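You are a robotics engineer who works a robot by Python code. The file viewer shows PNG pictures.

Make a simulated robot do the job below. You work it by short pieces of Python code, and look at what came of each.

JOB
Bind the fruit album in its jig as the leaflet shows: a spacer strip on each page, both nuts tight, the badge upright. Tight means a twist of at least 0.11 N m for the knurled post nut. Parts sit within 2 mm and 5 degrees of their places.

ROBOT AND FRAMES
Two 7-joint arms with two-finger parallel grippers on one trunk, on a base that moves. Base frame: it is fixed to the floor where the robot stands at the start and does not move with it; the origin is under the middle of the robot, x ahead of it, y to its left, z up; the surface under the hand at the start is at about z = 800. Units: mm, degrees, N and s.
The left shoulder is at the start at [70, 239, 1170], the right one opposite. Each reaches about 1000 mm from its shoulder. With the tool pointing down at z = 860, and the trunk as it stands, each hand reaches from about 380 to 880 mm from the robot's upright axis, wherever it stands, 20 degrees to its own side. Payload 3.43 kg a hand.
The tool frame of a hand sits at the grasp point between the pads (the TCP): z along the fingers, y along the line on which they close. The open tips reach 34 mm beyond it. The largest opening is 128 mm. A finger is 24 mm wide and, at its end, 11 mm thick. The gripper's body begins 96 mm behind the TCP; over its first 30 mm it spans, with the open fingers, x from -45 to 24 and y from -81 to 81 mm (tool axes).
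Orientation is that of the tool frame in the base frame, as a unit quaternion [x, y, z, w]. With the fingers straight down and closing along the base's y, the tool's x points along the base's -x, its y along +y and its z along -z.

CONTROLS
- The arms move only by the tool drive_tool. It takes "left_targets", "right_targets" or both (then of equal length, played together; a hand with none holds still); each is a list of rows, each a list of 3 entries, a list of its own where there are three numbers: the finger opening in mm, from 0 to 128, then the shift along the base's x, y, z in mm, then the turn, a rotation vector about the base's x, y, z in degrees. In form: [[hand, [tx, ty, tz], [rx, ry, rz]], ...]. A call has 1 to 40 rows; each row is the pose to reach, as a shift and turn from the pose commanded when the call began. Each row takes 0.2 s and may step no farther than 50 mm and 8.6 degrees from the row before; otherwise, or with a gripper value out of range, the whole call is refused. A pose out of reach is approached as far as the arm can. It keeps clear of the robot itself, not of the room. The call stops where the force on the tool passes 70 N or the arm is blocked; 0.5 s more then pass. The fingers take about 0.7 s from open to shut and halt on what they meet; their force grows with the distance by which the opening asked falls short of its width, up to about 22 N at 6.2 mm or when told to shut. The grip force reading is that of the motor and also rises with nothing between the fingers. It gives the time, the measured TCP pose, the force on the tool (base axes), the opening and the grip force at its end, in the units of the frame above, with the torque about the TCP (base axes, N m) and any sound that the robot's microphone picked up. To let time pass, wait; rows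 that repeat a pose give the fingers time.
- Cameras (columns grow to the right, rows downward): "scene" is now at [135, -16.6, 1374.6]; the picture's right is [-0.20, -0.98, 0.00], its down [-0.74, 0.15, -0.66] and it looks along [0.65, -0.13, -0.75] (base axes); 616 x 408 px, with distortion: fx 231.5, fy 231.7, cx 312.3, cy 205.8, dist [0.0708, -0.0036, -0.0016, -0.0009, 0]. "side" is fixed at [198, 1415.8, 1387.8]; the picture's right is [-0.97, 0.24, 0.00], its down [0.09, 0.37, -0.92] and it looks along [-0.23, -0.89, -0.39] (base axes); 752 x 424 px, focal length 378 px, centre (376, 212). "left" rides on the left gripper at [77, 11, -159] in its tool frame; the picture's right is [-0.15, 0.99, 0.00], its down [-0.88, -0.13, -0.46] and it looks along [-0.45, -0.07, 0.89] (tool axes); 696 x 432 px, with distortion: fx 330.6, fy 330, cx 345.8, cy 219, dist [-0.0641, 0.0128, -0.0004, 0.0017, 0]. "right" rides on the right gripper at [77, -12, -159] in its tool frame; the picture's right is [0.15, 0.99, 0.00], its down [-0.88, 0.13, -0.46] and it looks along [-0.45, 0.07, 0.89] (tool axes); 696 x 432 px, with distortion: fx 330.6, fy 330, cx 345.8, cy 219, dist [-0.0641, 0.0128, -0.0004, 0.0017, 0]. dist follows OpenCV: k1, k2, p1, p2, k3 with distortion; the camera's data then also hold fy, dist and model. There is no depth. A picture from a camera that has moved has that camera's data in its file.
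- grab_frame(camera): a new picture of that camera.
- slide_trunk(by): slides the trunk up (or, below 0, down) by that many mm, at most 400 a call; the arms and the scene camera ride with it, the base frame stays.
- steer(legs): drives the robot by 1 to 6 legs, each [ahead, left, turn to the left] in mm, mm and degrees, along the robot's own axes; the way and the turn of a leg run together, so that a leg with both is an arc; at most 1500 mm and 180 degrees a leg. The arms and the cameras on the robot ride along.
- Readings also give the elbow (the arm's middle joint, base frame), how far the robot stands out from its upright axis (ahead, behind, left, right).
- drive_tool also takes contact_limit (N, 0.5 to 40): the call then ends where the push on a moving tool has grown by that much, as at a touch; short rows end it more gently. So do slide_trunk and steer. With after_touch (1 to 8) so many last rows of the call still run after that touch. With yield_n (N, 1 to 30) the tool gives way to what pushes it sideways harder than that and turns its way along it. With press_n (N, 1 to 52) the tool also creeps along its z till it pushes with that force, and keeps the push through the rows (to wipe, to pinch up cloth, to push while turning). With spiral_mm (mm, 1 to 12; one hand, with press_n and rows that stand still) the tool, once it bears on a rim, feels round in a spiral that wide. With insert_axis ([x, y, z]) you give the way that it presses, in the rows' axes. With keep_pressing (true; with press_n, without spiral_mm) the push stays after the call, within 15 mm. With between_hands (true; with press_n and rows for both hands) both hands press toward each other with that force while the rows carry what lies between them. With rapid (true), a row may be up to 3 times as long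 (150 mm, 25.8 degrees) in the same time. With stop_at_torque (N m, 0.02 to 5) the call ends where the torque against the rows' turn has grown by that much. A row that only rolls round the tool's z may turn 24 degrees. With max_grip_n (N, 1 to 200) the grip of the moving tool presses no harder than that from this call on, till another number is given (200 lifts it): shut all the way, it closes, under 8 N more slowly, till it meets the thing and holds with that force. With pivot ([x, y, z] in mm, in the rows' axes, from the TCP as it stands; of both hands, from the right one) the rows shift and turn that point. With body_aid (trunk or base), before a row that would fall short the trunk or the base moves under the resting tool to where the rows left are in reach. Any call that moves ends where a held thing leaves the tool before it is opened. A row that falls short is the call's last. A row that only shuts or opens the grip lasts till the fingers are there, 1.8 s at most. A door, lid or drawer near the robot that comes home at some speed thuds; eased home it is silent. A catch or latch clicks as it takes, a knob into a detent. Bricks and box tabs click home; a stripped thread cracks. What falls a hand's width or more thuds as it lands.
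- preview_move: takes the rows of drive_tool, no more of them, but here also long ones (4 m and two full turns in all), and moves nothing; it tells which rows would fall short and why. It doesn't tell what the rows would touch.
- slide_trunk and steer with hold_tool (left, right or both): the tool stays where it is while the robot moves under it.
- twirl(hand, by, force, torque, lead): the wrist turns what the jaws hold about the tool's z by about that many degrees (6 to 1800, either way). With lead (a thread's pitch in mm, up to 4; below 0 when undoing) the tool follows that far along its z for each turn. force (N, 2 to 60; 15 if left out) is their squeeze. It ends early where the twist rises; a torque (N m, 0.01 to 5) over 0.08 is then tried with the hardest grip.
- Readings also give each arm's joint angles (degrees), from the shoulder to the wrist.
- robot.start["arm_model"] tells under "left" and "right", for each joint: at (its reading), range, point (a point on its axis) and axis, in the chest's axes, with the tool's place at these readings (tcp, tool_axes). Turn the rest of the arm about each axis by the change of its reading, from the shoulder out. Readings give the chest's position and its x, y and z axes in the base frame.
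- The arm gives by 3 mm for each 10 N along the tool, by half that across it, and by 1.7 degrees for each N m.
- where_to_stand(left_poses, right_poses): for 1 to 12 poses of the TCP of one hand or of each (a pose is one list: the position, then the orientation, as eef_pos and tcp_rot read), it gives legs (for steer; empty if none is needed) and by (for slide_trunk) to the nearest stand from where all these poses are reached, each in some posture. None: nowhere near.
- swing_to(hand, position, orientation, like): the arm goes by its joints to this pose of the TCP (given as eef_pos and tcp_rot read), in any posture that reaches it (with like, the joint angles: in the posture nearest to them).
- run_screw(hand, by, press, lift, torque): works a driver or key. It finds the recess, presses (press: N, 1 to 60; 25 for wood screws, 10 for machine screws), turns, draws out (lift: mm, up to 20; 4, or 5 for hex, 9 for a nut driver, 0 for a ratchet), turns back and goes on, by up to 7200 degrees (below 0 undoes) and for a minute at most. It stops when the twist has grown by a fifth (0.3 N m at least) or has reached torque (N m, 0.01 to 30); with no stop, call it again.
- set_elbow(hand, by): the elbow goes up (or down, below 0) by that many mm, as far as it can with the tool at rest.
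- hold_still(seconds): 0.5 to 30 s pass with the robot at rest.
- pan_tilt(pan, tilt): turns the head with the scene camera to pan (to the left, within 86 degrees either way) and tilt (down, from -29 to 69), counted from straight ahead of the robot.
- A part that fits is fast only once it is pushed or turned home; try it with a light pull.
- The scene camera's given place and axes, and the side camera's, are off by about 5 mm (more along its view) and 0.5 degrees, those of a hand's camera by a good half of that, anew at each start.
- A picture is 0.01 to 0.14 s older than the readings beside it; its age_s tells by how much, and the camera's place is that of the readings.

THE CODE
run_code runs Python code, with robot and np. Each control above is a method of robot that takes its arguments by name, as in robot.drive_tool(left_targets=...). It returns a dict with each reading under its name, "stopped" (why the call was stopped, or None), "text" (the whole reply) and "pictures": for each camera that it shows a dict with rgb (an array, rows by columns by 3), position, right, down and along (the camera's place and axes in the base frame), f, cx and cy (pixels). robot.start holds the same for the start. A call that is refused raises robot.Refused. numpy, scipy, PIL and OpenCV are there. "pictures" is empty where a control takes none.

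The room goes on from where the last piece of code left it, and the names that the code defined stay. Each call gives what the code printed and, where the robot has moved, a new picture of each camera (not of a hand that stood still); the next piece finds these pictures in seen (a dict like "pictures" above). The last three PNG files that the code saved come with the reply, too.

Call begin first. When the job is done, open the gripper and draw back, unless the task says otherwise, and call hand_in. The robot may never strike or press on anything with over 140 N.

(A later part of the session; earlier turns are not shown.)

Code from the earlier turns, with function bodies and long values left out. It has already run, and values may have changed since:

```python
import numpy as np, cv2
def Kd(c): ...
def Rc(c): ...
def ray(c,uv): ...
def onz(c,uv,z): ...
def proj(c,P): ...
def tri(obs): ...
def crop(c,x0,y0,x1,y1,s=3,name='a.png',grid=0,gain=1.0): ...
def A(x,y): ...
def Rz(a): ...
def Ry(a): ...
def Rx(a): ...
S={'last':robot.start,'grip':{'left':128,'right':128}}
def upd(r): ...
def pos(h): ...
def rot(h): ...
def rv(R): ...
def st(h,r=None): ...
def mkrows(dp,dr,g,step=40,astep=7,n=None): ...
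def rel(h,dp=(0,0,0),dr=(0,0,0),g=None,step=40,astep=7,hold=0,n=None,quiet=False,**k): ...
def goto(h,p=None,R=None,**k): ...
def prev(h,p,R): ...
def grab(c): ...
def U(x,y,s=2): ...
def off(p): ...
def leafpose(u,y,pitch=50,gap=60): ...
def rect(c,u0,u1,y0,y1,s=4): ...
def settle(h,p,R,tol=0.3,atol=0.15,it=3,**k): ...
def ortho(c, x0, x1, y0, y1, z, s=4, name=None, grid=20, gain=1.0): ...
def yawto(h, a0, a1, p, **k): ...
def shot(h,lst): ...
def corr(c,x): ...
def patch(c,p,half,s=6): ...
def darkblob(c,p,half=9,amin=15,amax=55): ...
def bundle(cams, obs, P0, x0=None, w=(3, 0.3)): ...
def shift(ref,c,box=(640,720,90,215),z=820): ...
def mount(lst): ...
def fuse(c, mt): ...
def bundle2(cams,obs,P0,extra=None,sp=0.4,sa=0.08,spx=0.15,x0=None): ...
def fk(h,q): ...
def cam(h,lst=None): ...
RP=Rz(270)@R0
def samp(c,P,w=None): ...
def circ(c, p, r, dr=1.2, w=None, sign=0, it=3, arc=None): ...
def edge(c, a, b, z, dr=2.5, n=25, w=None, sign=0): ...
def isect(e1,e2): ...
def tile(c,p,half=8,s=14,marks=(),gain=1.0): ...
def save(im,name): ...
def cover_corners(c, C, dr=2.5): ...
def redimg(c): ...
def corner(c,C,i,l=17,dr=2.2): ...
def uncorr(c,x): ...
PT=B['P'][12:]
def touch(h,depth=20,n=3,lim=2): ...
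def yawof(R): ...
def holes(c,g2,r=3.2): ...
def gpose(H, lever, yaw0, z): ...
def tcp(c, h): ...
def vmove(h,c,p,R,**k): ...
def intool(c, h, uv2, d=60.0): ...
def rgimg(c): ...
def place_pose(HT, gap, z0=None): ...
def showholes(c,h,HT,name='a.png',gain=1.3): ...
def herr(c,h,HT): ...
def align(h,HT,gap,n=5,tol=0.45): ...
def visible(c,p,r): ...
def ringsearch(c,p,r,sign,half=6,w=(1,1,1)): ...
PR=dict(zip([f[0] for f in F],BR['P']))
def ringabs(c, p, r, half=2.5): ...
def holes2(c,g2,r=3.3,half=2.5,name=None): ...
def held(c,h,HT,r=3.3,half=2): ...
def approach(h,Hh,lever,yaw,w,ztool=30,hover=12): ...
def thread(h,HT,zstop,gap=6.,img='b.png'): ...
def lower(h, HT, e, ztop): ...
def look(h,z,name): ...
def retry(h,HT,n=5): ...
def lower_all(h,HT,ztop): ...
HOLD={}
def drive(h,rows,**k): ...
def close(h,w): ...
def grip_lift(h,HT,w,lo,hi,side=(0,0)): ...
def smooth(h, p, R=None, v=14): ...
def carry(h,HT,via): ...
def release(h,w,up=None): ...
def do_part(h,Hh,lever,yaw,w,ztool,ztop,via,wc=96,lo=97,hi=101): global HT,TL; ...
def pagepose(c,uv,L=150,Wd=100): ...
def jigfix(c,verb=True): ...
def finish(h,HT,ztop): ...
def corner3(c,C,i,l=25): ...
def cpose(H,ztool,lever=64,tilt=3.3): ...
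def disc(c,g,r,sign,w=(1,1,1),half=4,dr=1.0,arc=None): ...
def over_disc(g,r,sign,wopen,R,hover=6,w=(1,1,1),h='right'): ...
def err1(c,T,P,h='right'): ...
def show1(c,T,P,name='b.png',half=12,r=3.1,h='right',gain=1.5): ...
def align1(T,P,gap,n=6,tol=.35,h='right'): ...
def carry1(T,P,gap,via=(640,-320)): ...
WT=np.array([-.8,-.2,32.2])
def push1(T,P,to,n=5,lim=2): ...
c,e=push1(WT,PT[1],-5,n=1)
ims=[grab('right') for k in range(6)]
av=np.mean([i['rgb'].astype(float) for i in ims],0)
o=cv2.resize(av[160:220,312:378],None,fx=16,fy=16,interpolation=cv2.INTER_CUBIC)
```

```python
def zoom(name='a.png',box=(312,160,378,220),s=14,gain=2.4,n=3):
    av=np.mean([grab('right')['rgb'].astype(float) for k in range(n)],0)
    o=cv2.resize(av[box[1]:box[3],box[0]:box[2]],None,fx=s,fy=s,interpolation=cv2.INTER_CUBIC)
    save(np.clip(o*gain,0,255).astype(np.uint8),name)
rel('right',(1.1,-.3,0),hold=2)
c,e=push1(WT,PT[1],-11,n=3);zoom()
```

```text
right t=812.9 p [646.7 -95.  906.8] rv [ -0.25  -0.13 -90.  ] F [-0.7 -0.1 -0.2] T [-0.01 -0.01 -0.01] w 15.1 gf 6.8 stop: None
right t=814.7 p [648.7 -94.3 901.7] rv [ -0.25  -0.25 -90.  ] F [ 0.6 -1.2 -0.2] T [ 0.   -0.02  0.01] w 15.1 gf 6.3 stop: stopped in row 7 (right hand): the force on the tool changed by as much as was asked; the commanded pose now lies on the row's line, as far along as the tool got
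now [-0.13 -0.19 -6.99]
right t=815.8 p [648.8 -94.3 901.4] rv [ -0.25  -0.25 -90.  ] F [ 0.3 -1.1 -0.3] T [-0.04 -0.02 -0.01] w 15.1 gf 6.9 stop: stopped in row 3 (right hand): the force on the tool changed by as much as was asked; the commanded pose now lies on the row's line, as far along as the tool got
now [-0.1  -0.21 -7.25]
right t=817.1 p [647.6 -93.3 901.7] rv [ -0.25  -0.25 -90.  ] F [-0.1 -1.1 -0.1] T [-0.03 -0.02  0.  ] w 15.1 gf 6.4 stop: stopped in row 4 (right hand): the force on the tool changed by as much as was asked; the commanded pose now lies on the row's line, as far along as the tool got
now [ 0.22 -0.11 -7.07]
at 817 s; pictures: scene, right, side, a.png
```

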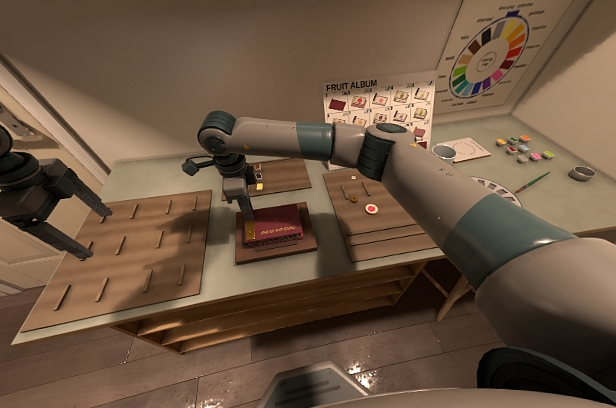

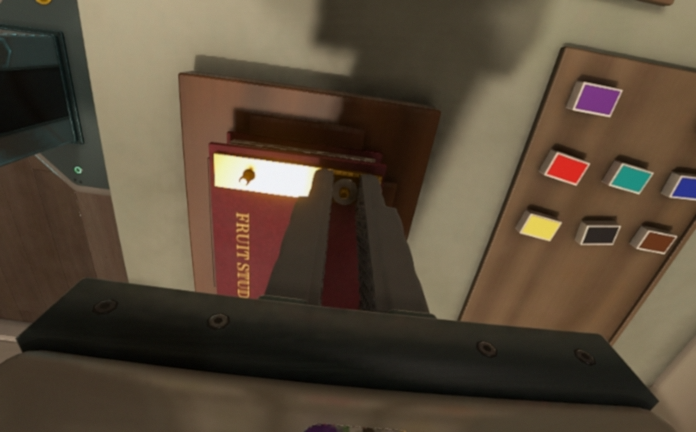

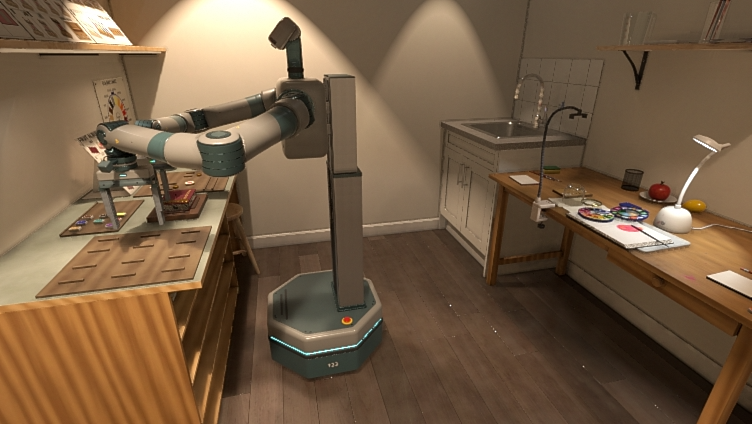

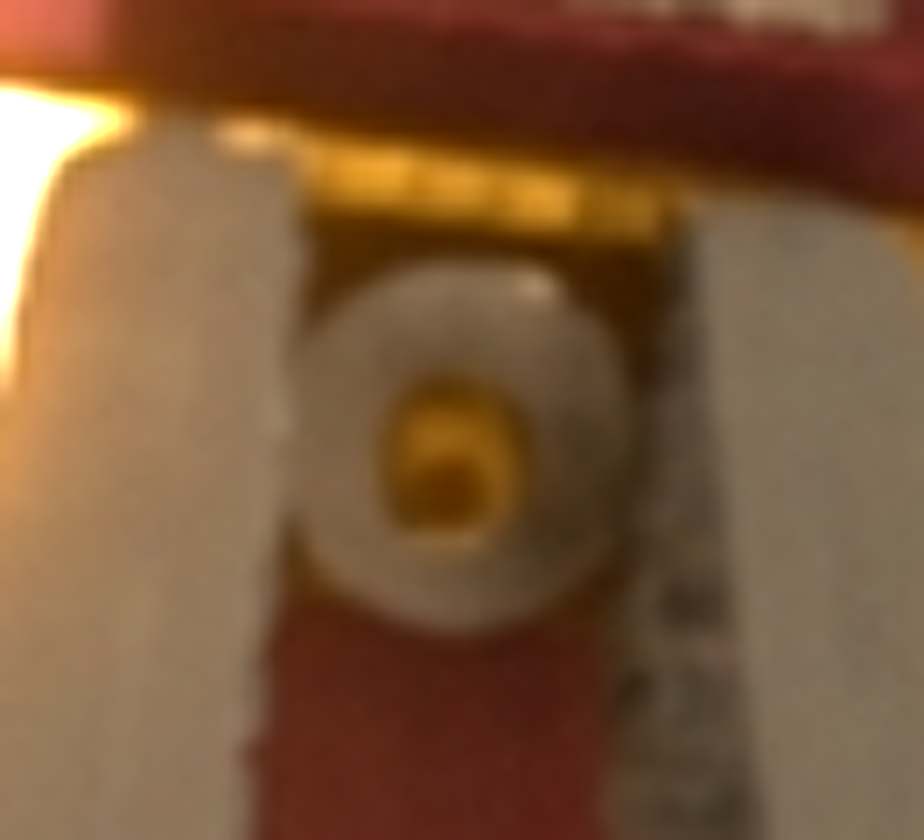

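```python
release('right',26,30)
c=jigfix(cam('right'));ortho(c,570,670,-130,-60,865,10,'a.png',10,1.5);zoom('b.png',(305,130,385,200),11,2)
```

```text
right t=819.4 p [648.2 -96.1 932.9] rv [ -0.25  -0.25 -90.  ] F [-0.7  0.4  0.8] T [-0.01 -0.03  0.01] w 26.3 gf 0.0 stop: None
  jig dx -0.60 dy -0.75 n 82 scat [0.07, 0.11, 0.13]
at 819 s; pictures: scene, right, side, a.png, b.png
```

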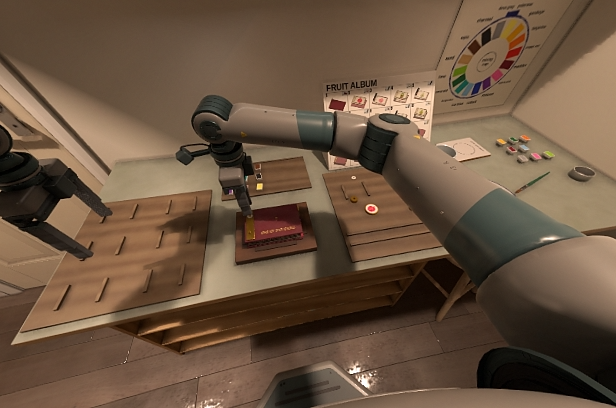

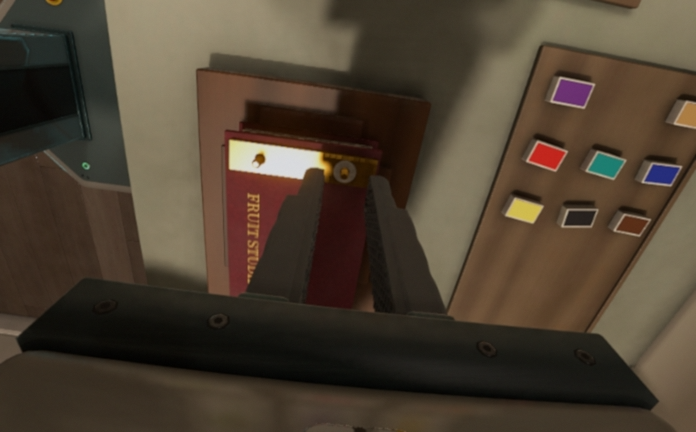

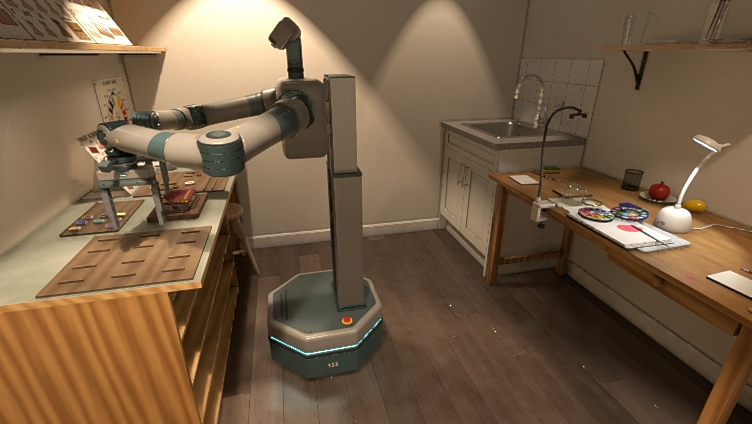

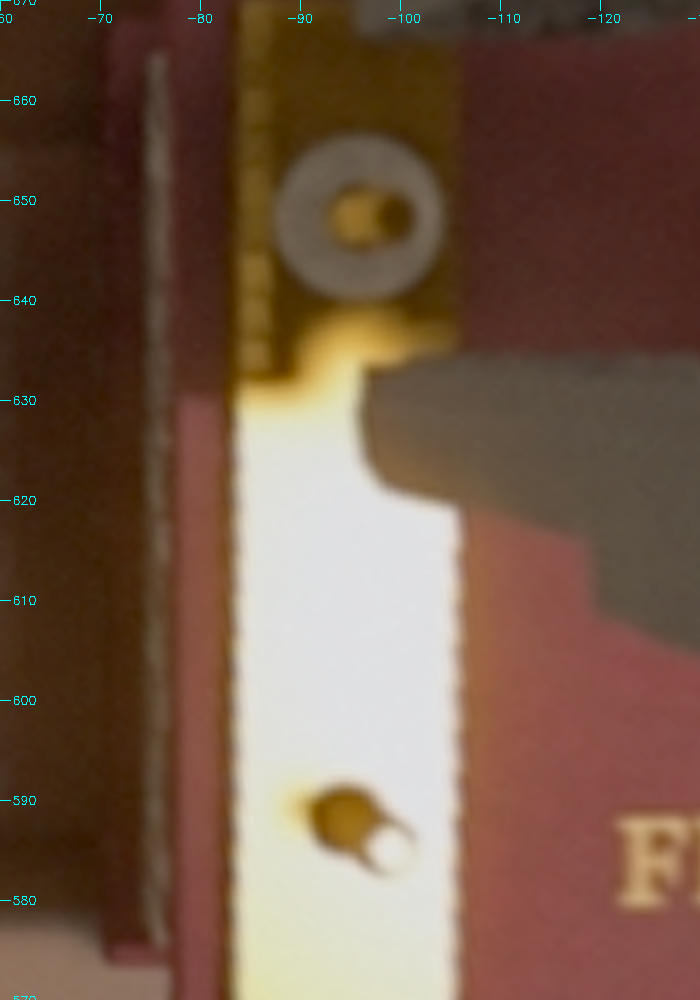

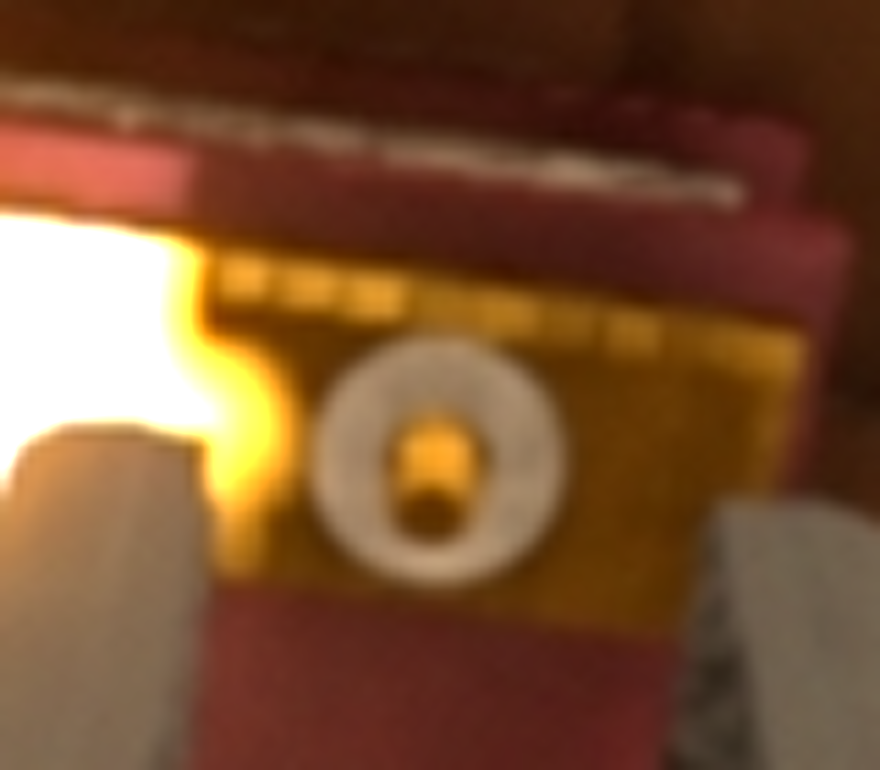

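```python
TL=[]
goto('right',(760,-430,935),RP,g=28,quiet=True)
c,o=over_disc(PR['w2'],8.2,-1,28,RP,4)
r=rel('right',(0,0,-10),step=1,contact_limit=2.5,hold=1);assert r['stopped'] and pos('right')[2]<844
c=cam('right');o=disc(c,PR['w2'],8.2,-1);p0,Rt=tcp(c,'right');print((o[0]-p0)@Rt,o[1:])
drive('right',[[g,[0,0,0],[0,0,0]] for g in (24,20.5,17,12.5,12.5,12.5)]);st('right')
c=cam('right');o=disc(c,PR['w2'],8.1,-1,arc=None);p0,Rt=tcp(c,'right');WT=(o[0]-p0)@Rt;print(WT,o[1:])
HOLD['right']=S['last']['right_grip_width']
rel('right',(0,0,22),step=3,hold=1)
c2=cam('right');p0,Rt=tcp(c2,'right');o=disc(c2,p0+Rt@WT,8.1,-1);print((o[0]-p0)@Rt,o[1:])
save(np.hstack(TL),'b.png');zoom()
```

```text
off [ 0.71 -0.58  9.07] r 8.15 fit 0.08
off [ 2.03 -1.    0.04] r 8.18 fit 0.06
off [-0.06 -0.19  0.34] r 8.18 fit 0.09
right t=828.0 p [ 801.7 -475.9  843. ] rv [  0.25  -0.25 -90.  ] F [-0.1  0.5  0.3] T [ 0.   -0.02 -0.02] w 28.0 gf 0.1 stop: stopped in row 10 (right hand): the force on the tool changed by as much as was asked; the commanded pose now lies on the row's line, as far along as the tool got
[ 0.36 -0.01 32.56] (np.float64(8.185246502871303), 0.128989340549605)
right t=829.9 p [ 801.5 -476.4  843.3] rv [  0.38  -0.   -90.  ] F [ 0.1 -1.3 -0.7] T [ 0.   -0.02 -0.04] w 14.6 gf 7.3 stop: None
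[-0.96  0.04 32.8 ] (np.float64(8.226933316080208), 0.3927974666506919)
right t=832.0 p [ 800.8 -475.2  864.5] rv [  0.38   0.13 -90.  ] F [ 1.1 -0.8  0.5] T [0. 0. 0.] w 14.6 gf 6.5 stop: None
[-0.75 -0.47 32.8 ] (np.float64(8.258275218625998), 0.23738272580403236)
at 832 s; pictures: scene, right, side, b.png, a.png
```

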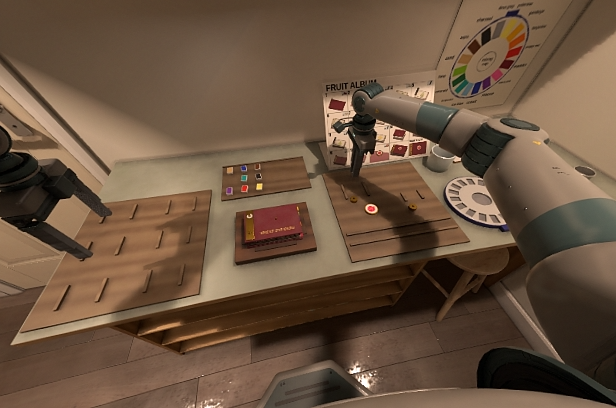

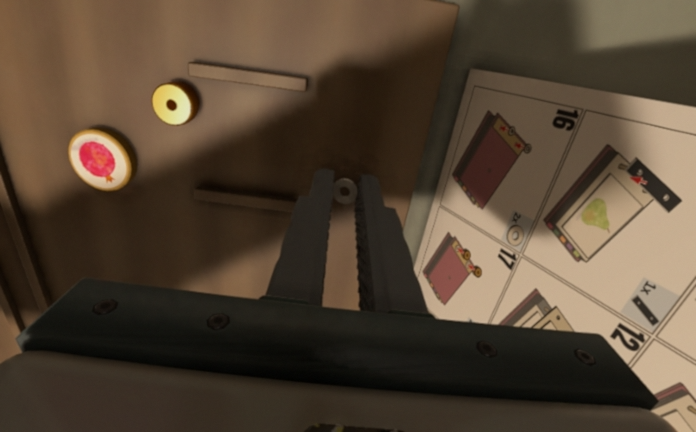

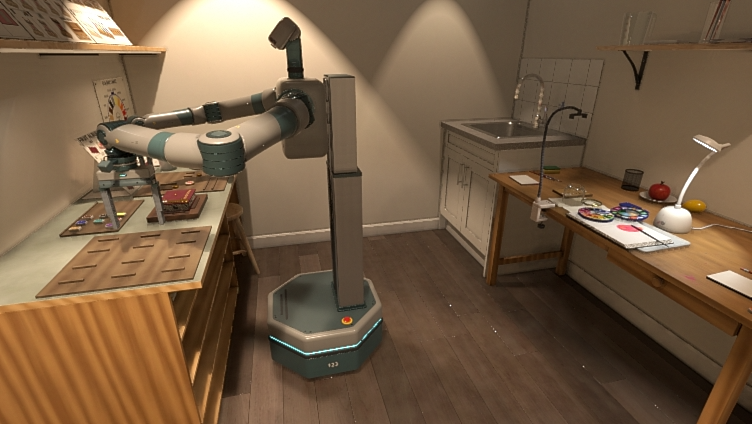

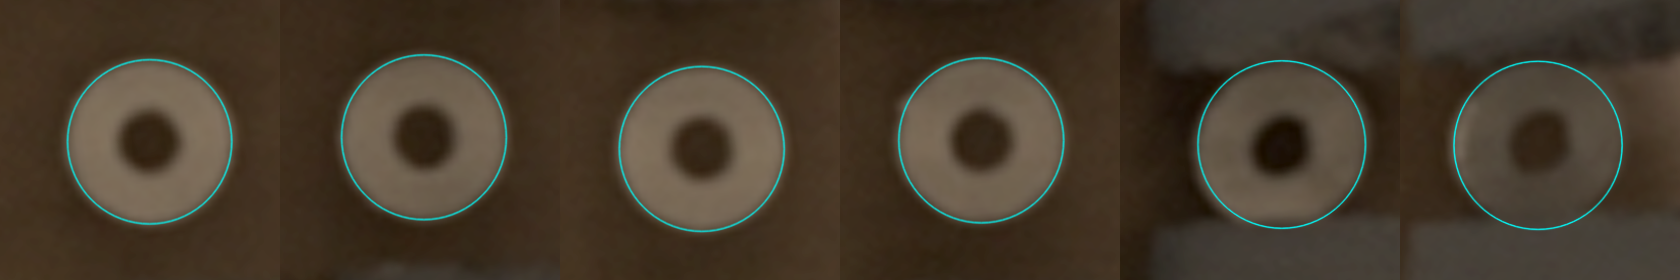

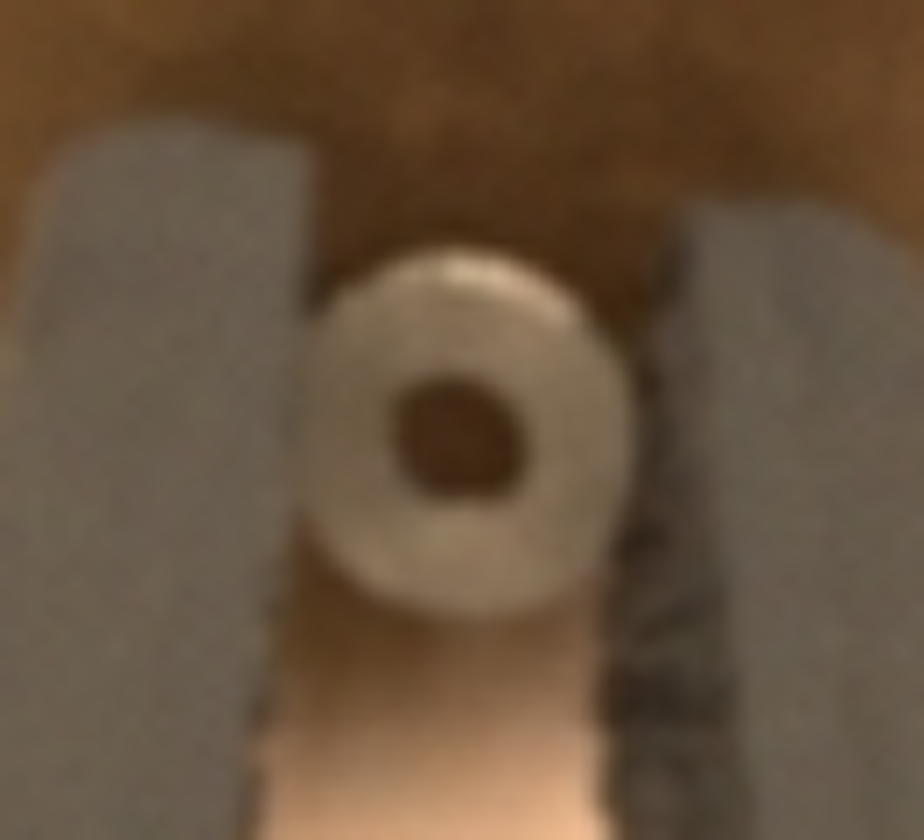

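```python
r=rel('right',(0,0,-24),step=1.5,contact_limit=2,hold=1)
HOLD.pop('right');rel('right',(0,0,0),g=24,hold=3)
TL=[]
c=cam('right');o=disc(c,PR['w2'],8.2,-1);p0,Rt=tcp(c,'right');print((o[0]-p0)@Rt,o[1:])
r=rel('right',(0,0,-4),step=.7,contact_limit=2.5,hold=1)
c=cam('right');o=disc(c,o[0],8.2,-1);p0,Rt=tcp(c,'right');W0=(o[0]-p0)@Rt;print(W0,o[1:]);zoom('a.png')
drive('right',[[g,[0,0,0],[0,0,0]] for g in (21,18,18,15,15,15)]);st('right')
c=cam('right');o=disc(c,o[0],8.1,-1);p0,Rt=tcp(c,'right');WT=(o[0]-p0)@Rt;print(WT,o[1:]);zoom('c.png')
save(np.hstack(TL),'b.png')
```

```text
right t=835.9 p [ 801.7 -476.4  841.8] rv [  0.38   0.25 -90.  ] F [-0.2  0.9  0.5] T [ 0.01 -0.02 -0.01] w 14.6 gf 6.9 stop: stopped in row 17 (right hand): the force on the tool changed by as much as was asked; the commanded pose now lies on the row's line, as far along as the tool got
right t=837.1 p [ 801.7 -476.7  841.9] rv [  0.25   0.13 -90.  ] F [-0.4  0.9 -0.3] T [ 0.   -0.01 -0.01] w 23.8 gf 0.0 stop: None
[ 0.82  0.37 31.96] (np.float64(8.166895039499341), 0.07600059574756332)
right t=838.4 p [ 801.7 -476.5  841.8] rv [  0.25   0.13 -89.92] F [ 0.1  0.  -0.4] T [-0.01 -0.04  0.01] w 23.8 gf 0.1 stop: stopped in row 4 (right hand): the force on the tool changed by as much as was asked; the commanded pose now lies on the row's line, as far along as the tool got
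[ 0.66  0.34 31.88] (np.float64(8.17316108355591), 0.0643267899105052)
right t=840.1 p [ 801.8 -476.2  842. ] rv [ -0.13   0.13 -89.92] F [-0.3  0.  -0.4] T [-0.01  0.   -0.01] w 14.5 gf 0.1 stop: None
[ 3.22 -1.18 32.29] (np.float64(8.241696061144312), 0.291697323380464)
at 840 s; pictures: scene, right, side, a.png, c.png, b.png
```

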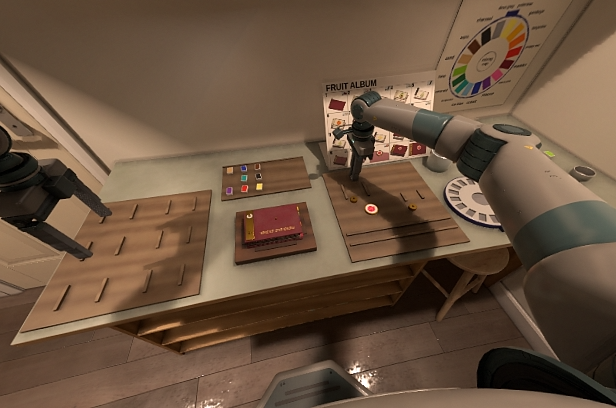

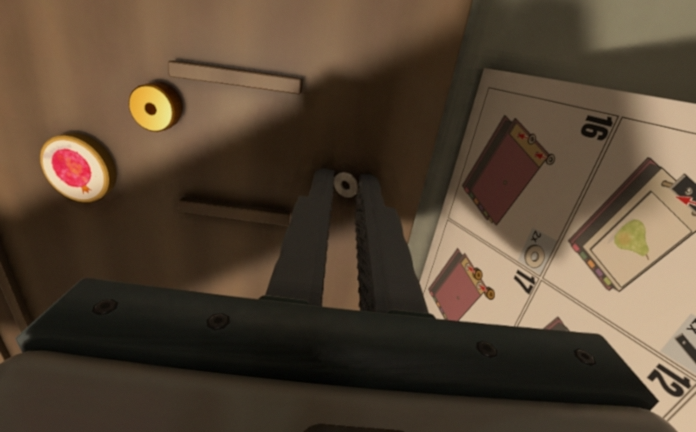

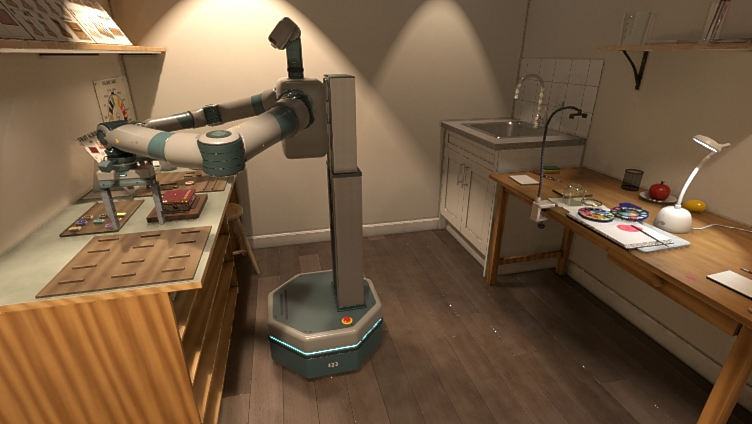

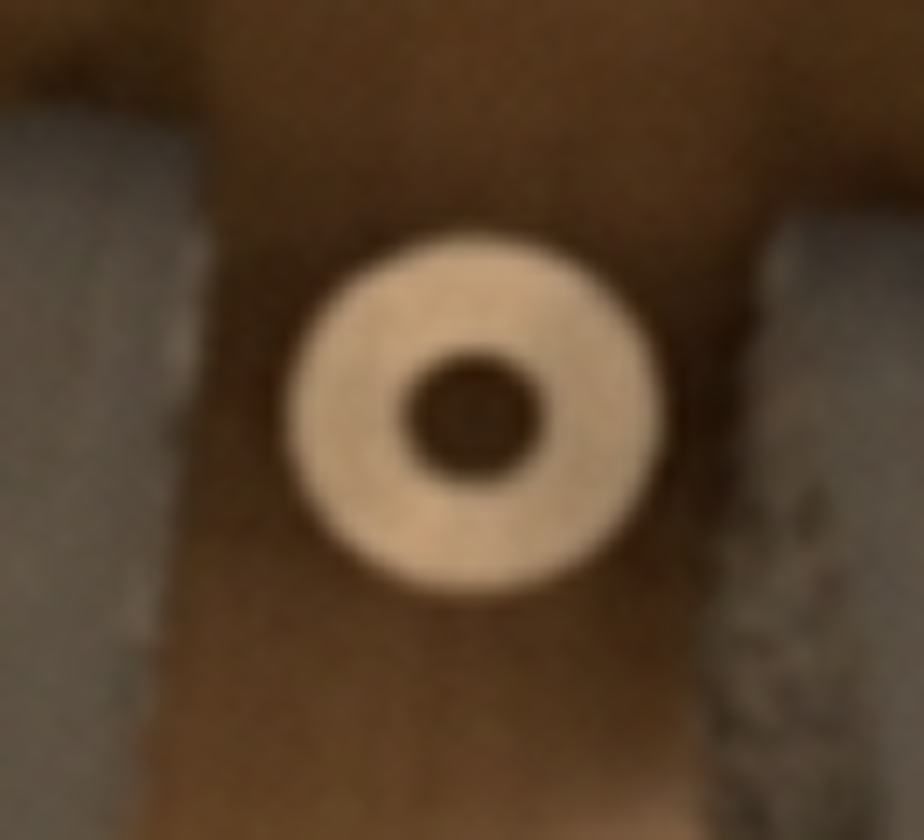

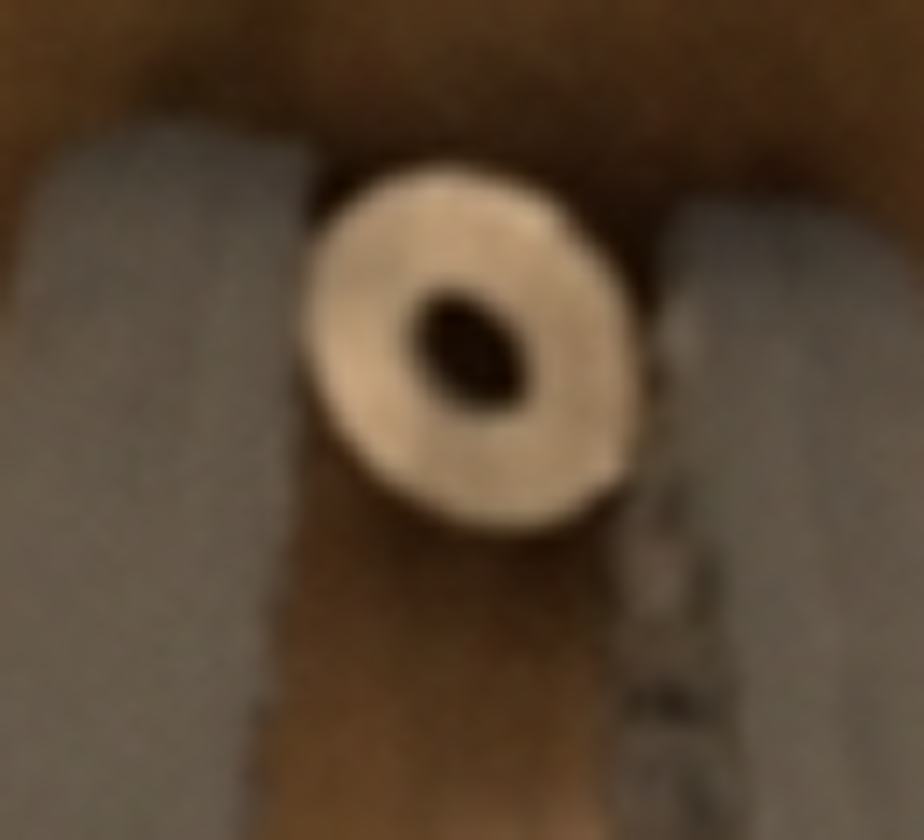

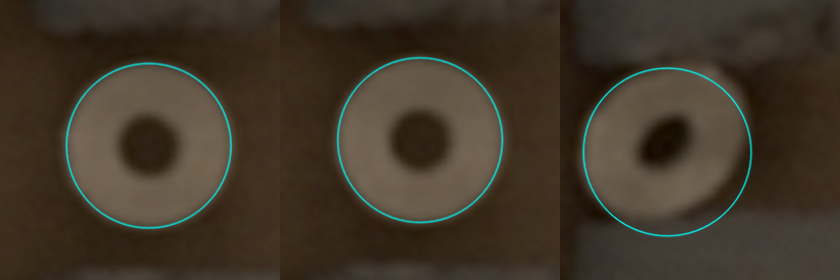

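```python
TL=[]
rel('right',(0,0,0),g=24,hold=3)
rel('right',(0,0,1.5),hold=1,quiet=True)
g=PR['w2']+[0,2.5,0]
for k in range(3):
    c=cam('right');o=disc(c,g,8.2,-1,half=5);g=o[0];p0,Rt=tcp(c,'right');W0=(g-p0)@Rt;print(W0,o[1:])
    if abs(W0[0])<1.2 and abs(W0[1])<.5: break
    rel('right',Rt@[W0[0],W0[1],0]*.9,hold=2,quiet=True)
r=rel('right',(0,0,-5),step=.7,contact_limit=2.5,hold=1)
r=drive('right',[[24.,[0,0,0],[0,0,0]]]*5,press_n=3);st('right')
c=cam('right');o=disc(c,g,8.2,-1);p0,Rt=tcp(c,'right');W0=(o[0]-p0)@Rt;print(W0,o[1:])
r=drive('right',[[0.,[0,0,0],[0,0,0]]]*8,press_n=2.5,max_grip_n=6);st('right')
c=cam('right');o=disc(c,o[0],8.1,-1);p0,Rt=tcp(c,'right');WT=(o[0]-p0)@Rt;print(WT,o[1:]);zoom('c.png')
save(np.hstack(TL),'b.png')
```

```text
right t=841.3 p [ 802.5 -474.9  842.5] rv [ -0.13   0.13 -89.92] F [ 0.7 -0.1  0.9] T [-0.02  0.02  0.01] w 23.6 gf 0.1 stop: None
[ 6.02  1.43 32.96] (np.float64(8.193406990436783), 0.054488246346632505)
[ 1.01  0.36 32.84] (np.float64(8.178371818111547), 0.08956259015352837)
right t=844.7 p [ 802.4 -470.   841.6] rv [ -0.13   0.13 -89.92] F [-1.1 -0.2  0.2] T [ 0.    0.02 -0.01] w 23.5 gf 0.2 stop: stopped in row 8 (right hand): the force on the tool changed by as much as was asked; the commanded pose now lies on the row's line, as far along as the tool got
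right t=846.0 p [ 802.5 -469.9  841.5] rv [ -0.13  -0.   -90.  ] F [-1.4 -1.   2.8] T [-0.05 -0.03 -0.01] w 23.5 gf 0.1 stop: None
[ 0.55 -0.68 32.09] (np.float64(8.191687592513537), 0.10449651729467532)
right t=848.6 p [ 802.3 -470.3  841.6] rv [ -0.     0.13 -90.  ] F [0.7 0.  2.4] T [-0.01 -0.04  0.06] w 14.7 gf 6.0 stop: None
[-5.07 -0.25 31.47] (np.float64(8.230817294228002), 0.30575839039240005)
at 849 s; pictures: scene, right, side, c.png, b.png
```

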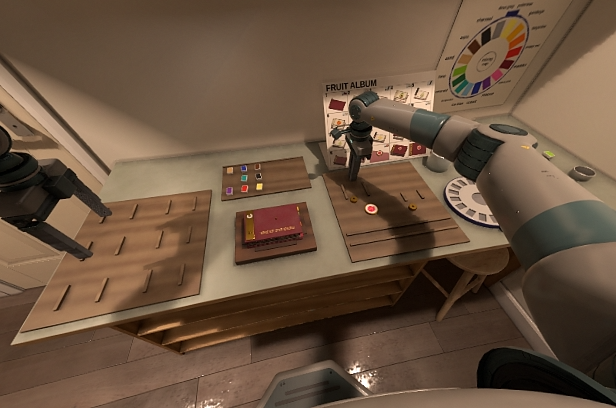

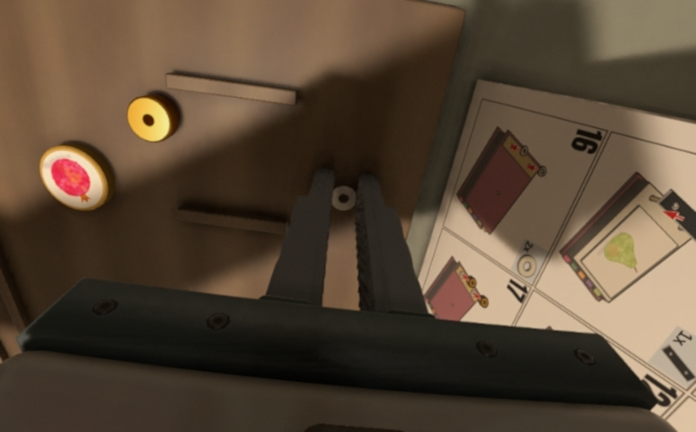

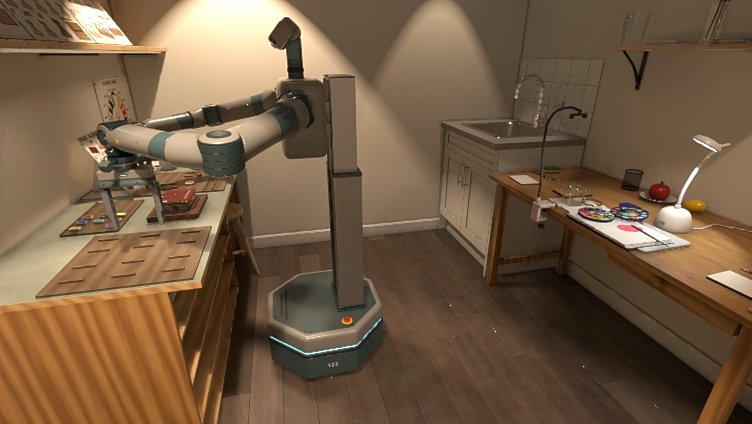

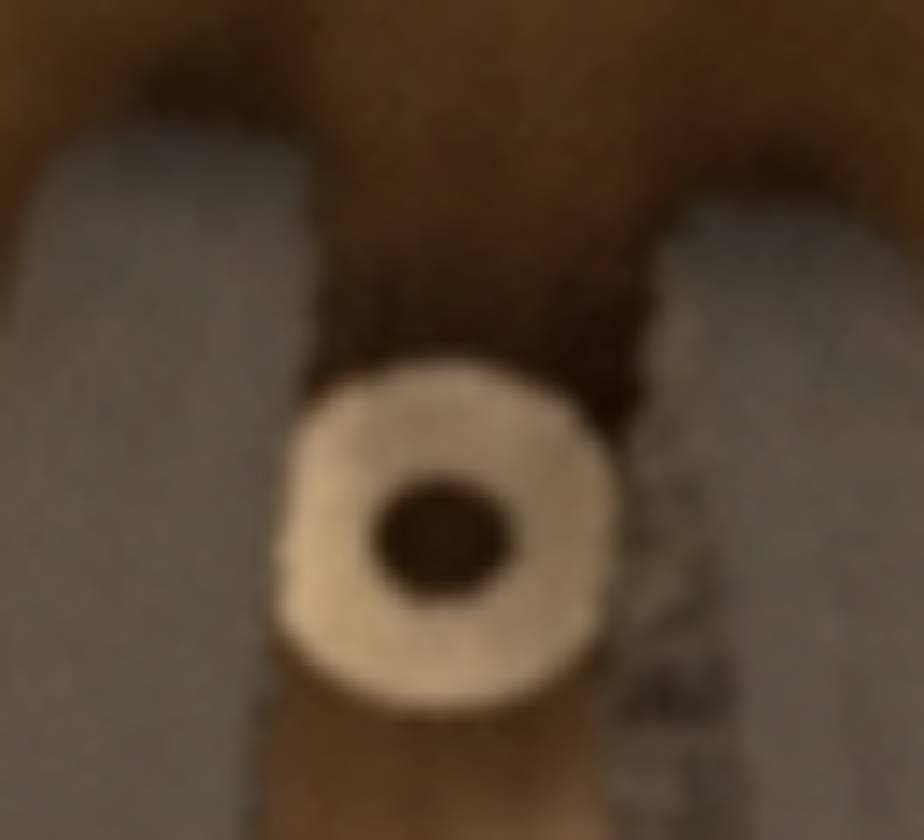

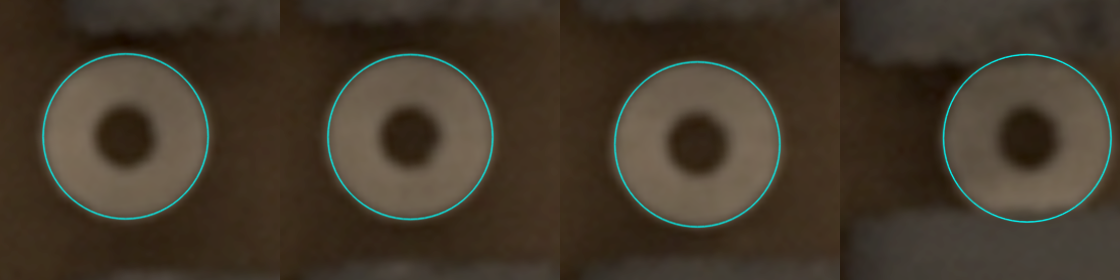

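```python
TL=[]
HOLD['right']=S['last']['right_grip_width']
o=disc(c,o[0],3.0,1,half=2);WT=(o[0]-p0)@Rt;print(WT,o[1:])
rel('right',(0,0,22),step=3,hold=1)
c2=cam('right');p0,Rt=tcp(c2,'right');o=disc(c2,p0+Rt@WT,3.0,1,half=2);print((o[0]-p0)@Rt,o[1:]);zoom('a.png')
WT=(o[0]-p0)@Rt;WT[2]=32.1;WT[0]-=.2
smooth('right',[700,-400,pos('right')[2]],RP,18)
carry1(WT,PT[0],4,via=(600,-320))
c,e=align1(WT,PT[0],3.0);show1(c,WT,PT[0]);zoom('c.png')
```

```text
[-5.19 -0.34 31.47] (np.float64(3.0439274123226676), 0.10248142350607767)
right t=850.7 p [ 802.8 -470.9  861.1] rv [ -0.     0.13 -90.  ] F [-0.3 -0.3  0. ] T [0. 0. 0.] w 14.7 gf 6.3 stop: None
[-5.14 -0.35 31.47] (np.float64(3.073671759550403), 0.13873889192931424)
right t=862.7 p [ 590.9 -124.9  925.1] rv [ -0.    -0.38 -90.  ] F [-0.5  0.8  0.2] T [ 0.04 -0.01 -0.01] w 0.1 gf 0.0 stop: stopped in row 19 (right hand): the held thing left the tool; the commanded pose is now the measured one
Traceback (most recent call last):
  File "code82", line 9, in <module>
    carry1(WT,PT[0],4,via=(600,-320))
    ~~~~~~^^^^^^^^^^^^^^^^^^^^^^^^^^^
  File "code74", line 19, in carry1
    smooth('right',[p[0],p[1],max(p[2],925)],RP,18)
    ~~~~~~^^^^^^^^^^^^^^^^^^^^^^^^^^^^^^^^^^^^^^^^^
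  File "code51", line 29, in smooth
    return drive(h,[[float(S['grip'][h]),list(dp*t),list(dr*t)] for t in s])
  File "code51", line 8, in drive
    st(h);raise RuntimeError(r['stopped'])
          ^^^^^^^^^^^^^^^^^^^^^^^^^^^^^^^^
RuntimeError: stopped in row 19 (right hand): the held thing left the tool; the commanded pose is now the measured one
at 863 s; pictures: scene, right, side, a.png
```

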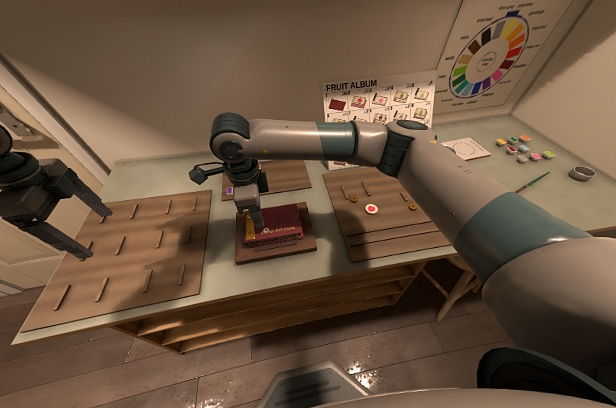

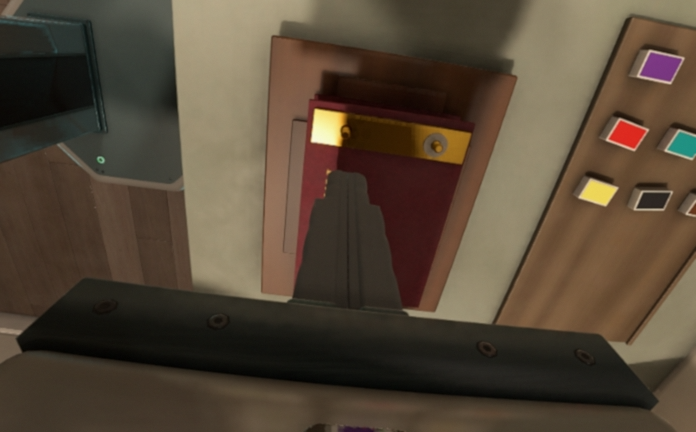

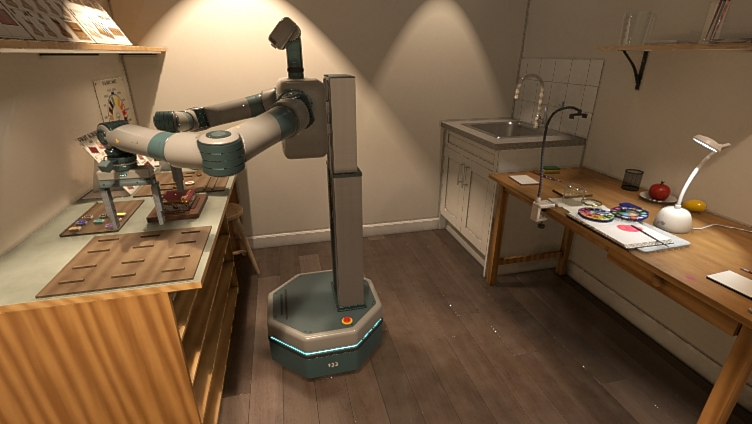

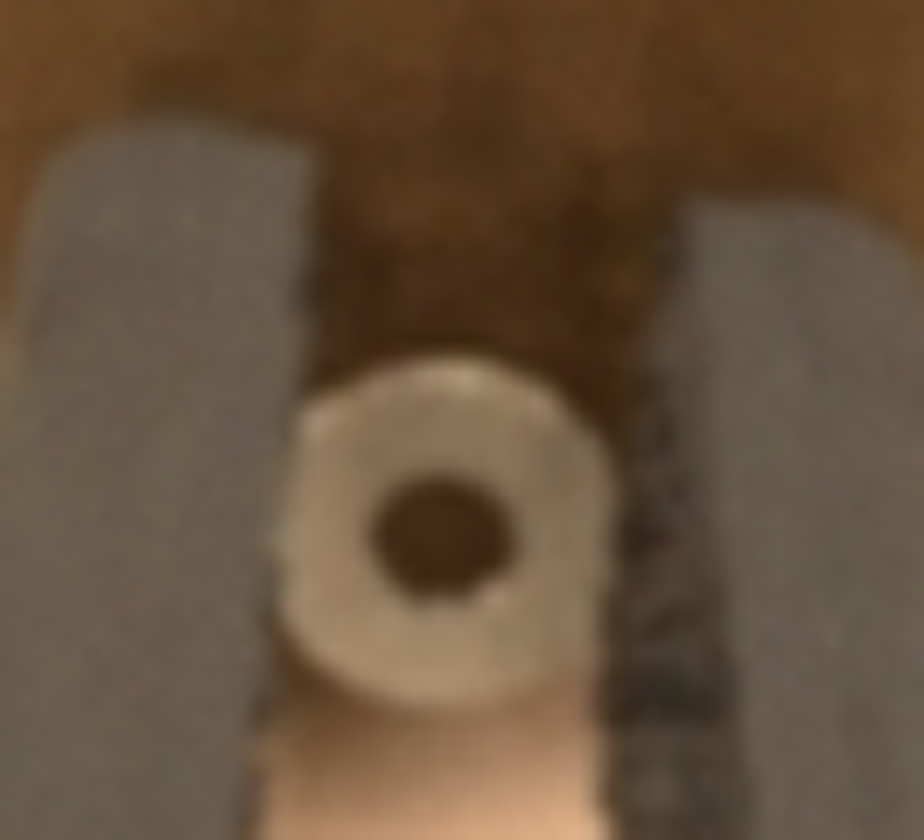

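```python
HOLD.pop('right',None)
rel('right',(10,-40,10),g=50,hold=3)
c=jigfix(cam('right'));ortho(c,550,690,-250,-60,861,6,'a.png',10,1.4);
```

```text
right t=863.7 p [ 600.9 -162.9  934.7] rv [ -0.13  -0.25 -89.84] F [0.  0.3 0.8] T [-0.01 -0.02 -0.01] w 50.4 gf 0.1 stop: None
  jig dx -1.25 dy 0.00 n 8 scat [0.09, 0.09]
at 864 s; pictures: scene, right, side, a.png
```

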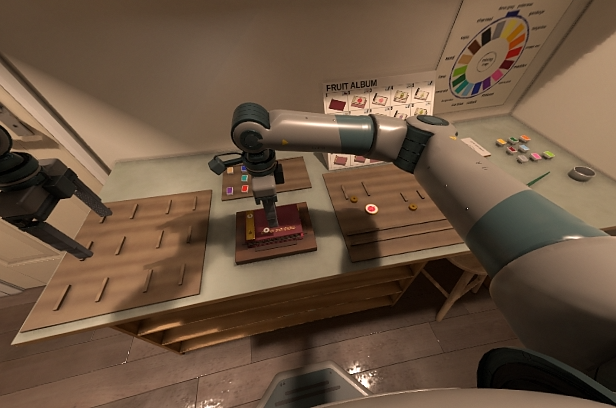

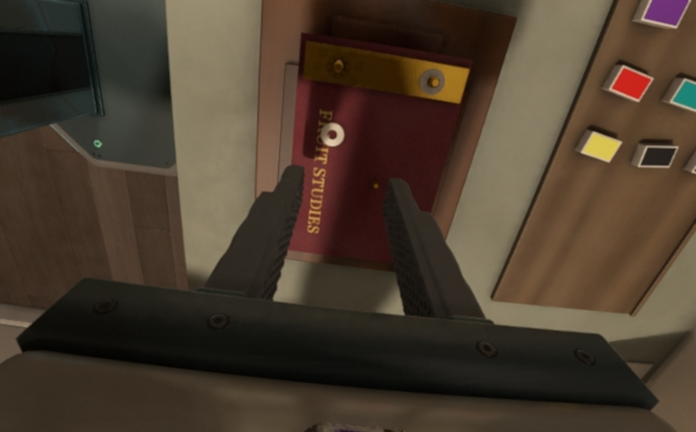

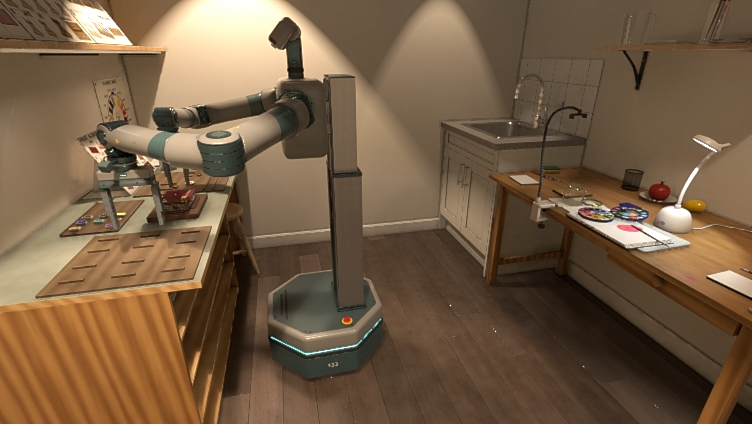

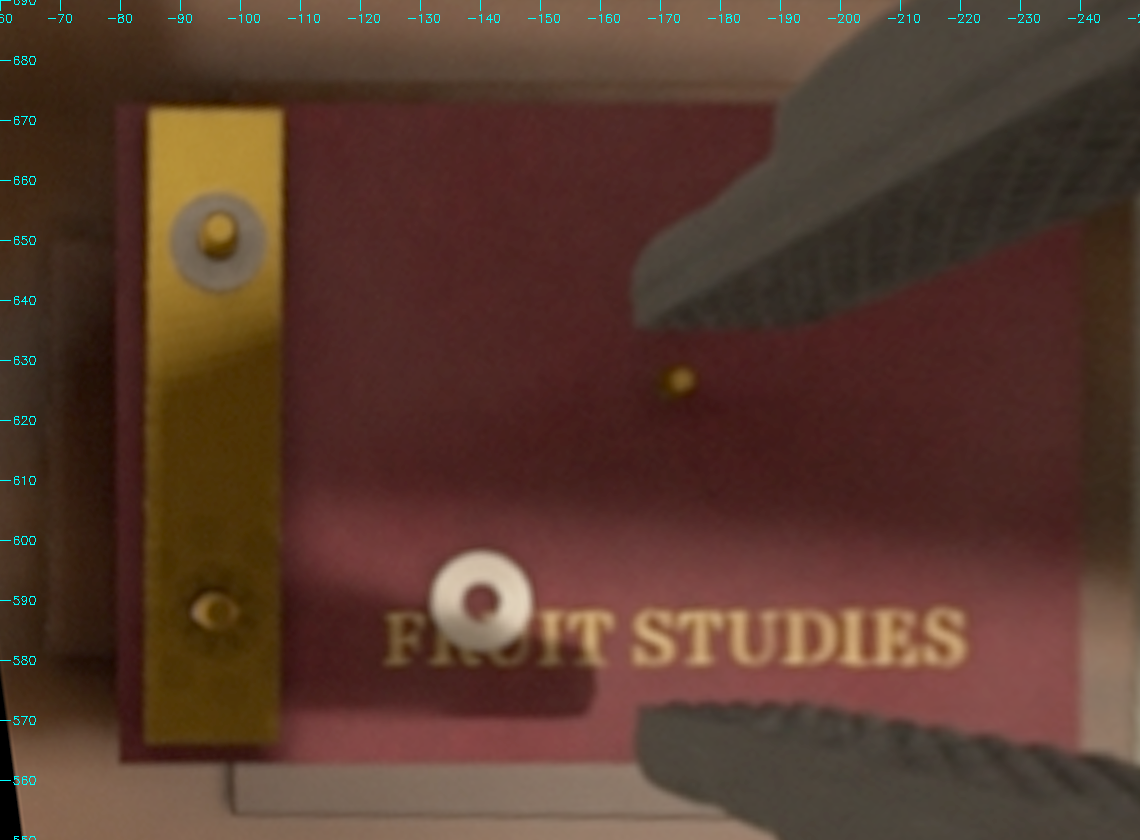

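```python
TL=[]
g=np.array([589.8,-140,861.8])
goto('right',(590,-140,915),RP,g=25,hold=2,quiet=True)
for k in range(4):
    c=cam('right');o=disc(c,g,8.2,-1,w=(0,1,1),half=4);g=o[0];p0,Rt=tcp(c,'right');W0=(g-p0)@Rt;print(W0,o[1:])
    if abs(W0[0])<1 and abs(W0[1])<.4 and W0[2]<37: break
    if k<3: rel('right',Rt@[W0[0]*.9,W0[1]*.9,W0[2]-35.5],hold=2,step=4,quiet=True)
r=rel('right',(0,0,-7),step=.7,contact_limit=2,hold=1);assert r['stopped']
r=drive('right',[[25.,[0,0,0],[0,0,0]]]*5,press_n=2);st('right')
c=cam('right');o=disc(c,g,8.2,-1,w=(0,1,1));p0,Rt=tcp(c,'right');W0=(o[0]-p0)@Rt;print(W0,o[1:])
r=drive('right',[[12.,[0,0,0],[0,0,0]]]*8,press_n=2,max_grip_n=6);st('right')
c=cam('right');o=disc(c,o[0],3.0,1,w=(0,1,1),half=6);p0,Rt=tcp(c,'right');WT=(o[0]-p0)@Rt;print(WT,o[1:]);zoom('c.png',gain=1.6)
save(np.hstack(TL),'b.png')
```

```text
[ 1.93  1.46 52.46] (np.float64(8.201742699095464), 0.13528698665951036)
[ 0.17 -1.62 35.75] (np.float64(8.238454538963769), 0.0935024006547632)
[ 0.83 -0.54 34.57] (np.float64(8.161846877721032), 0.11546243872259541)
[ 0.59  0.08 35.92] (np.float64(8.169164774987074), 0.09868263075989901)
right t=872.0 p [ 588.4 -137.8  895.1] rv [ -0.  -0. -90.] F [ 0.   0.1 -0.5] T [ 0.   -0.04  0.  ] w 26.4 gf 0.1 stop: stopped in row 8 (right hand): the force on the tool changed by as much as was asked; the commanded pose now lies on the row's line, as far along as the tool got
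right t=873.8 p [ 589.6 -138.9  896. ] rv [ -0.  -0. -90.] F [-0.4 -0.4  2.3] T [0.03 0.   0.  ] w 26.7 gf 0.2 stop: None
[-1.4  -0.42 33.96] (np.float64(8.21736599852474), 0.11669559119695586)
right t=876.2 p [ 589.4 -139.   896. ] rv [  0.25   0.38 -90.  ] F [ 0.1 -0.1  1.3] T [-0.05 -0.01  0.01] w 14.5 gf 4.5 stop: None
[-1.46 -0.13 34.18] (np.float64(3.0606162657179588), 0.2135074878885583)
at 876 s; pictures: scene, right, side, c.png, b.png
```

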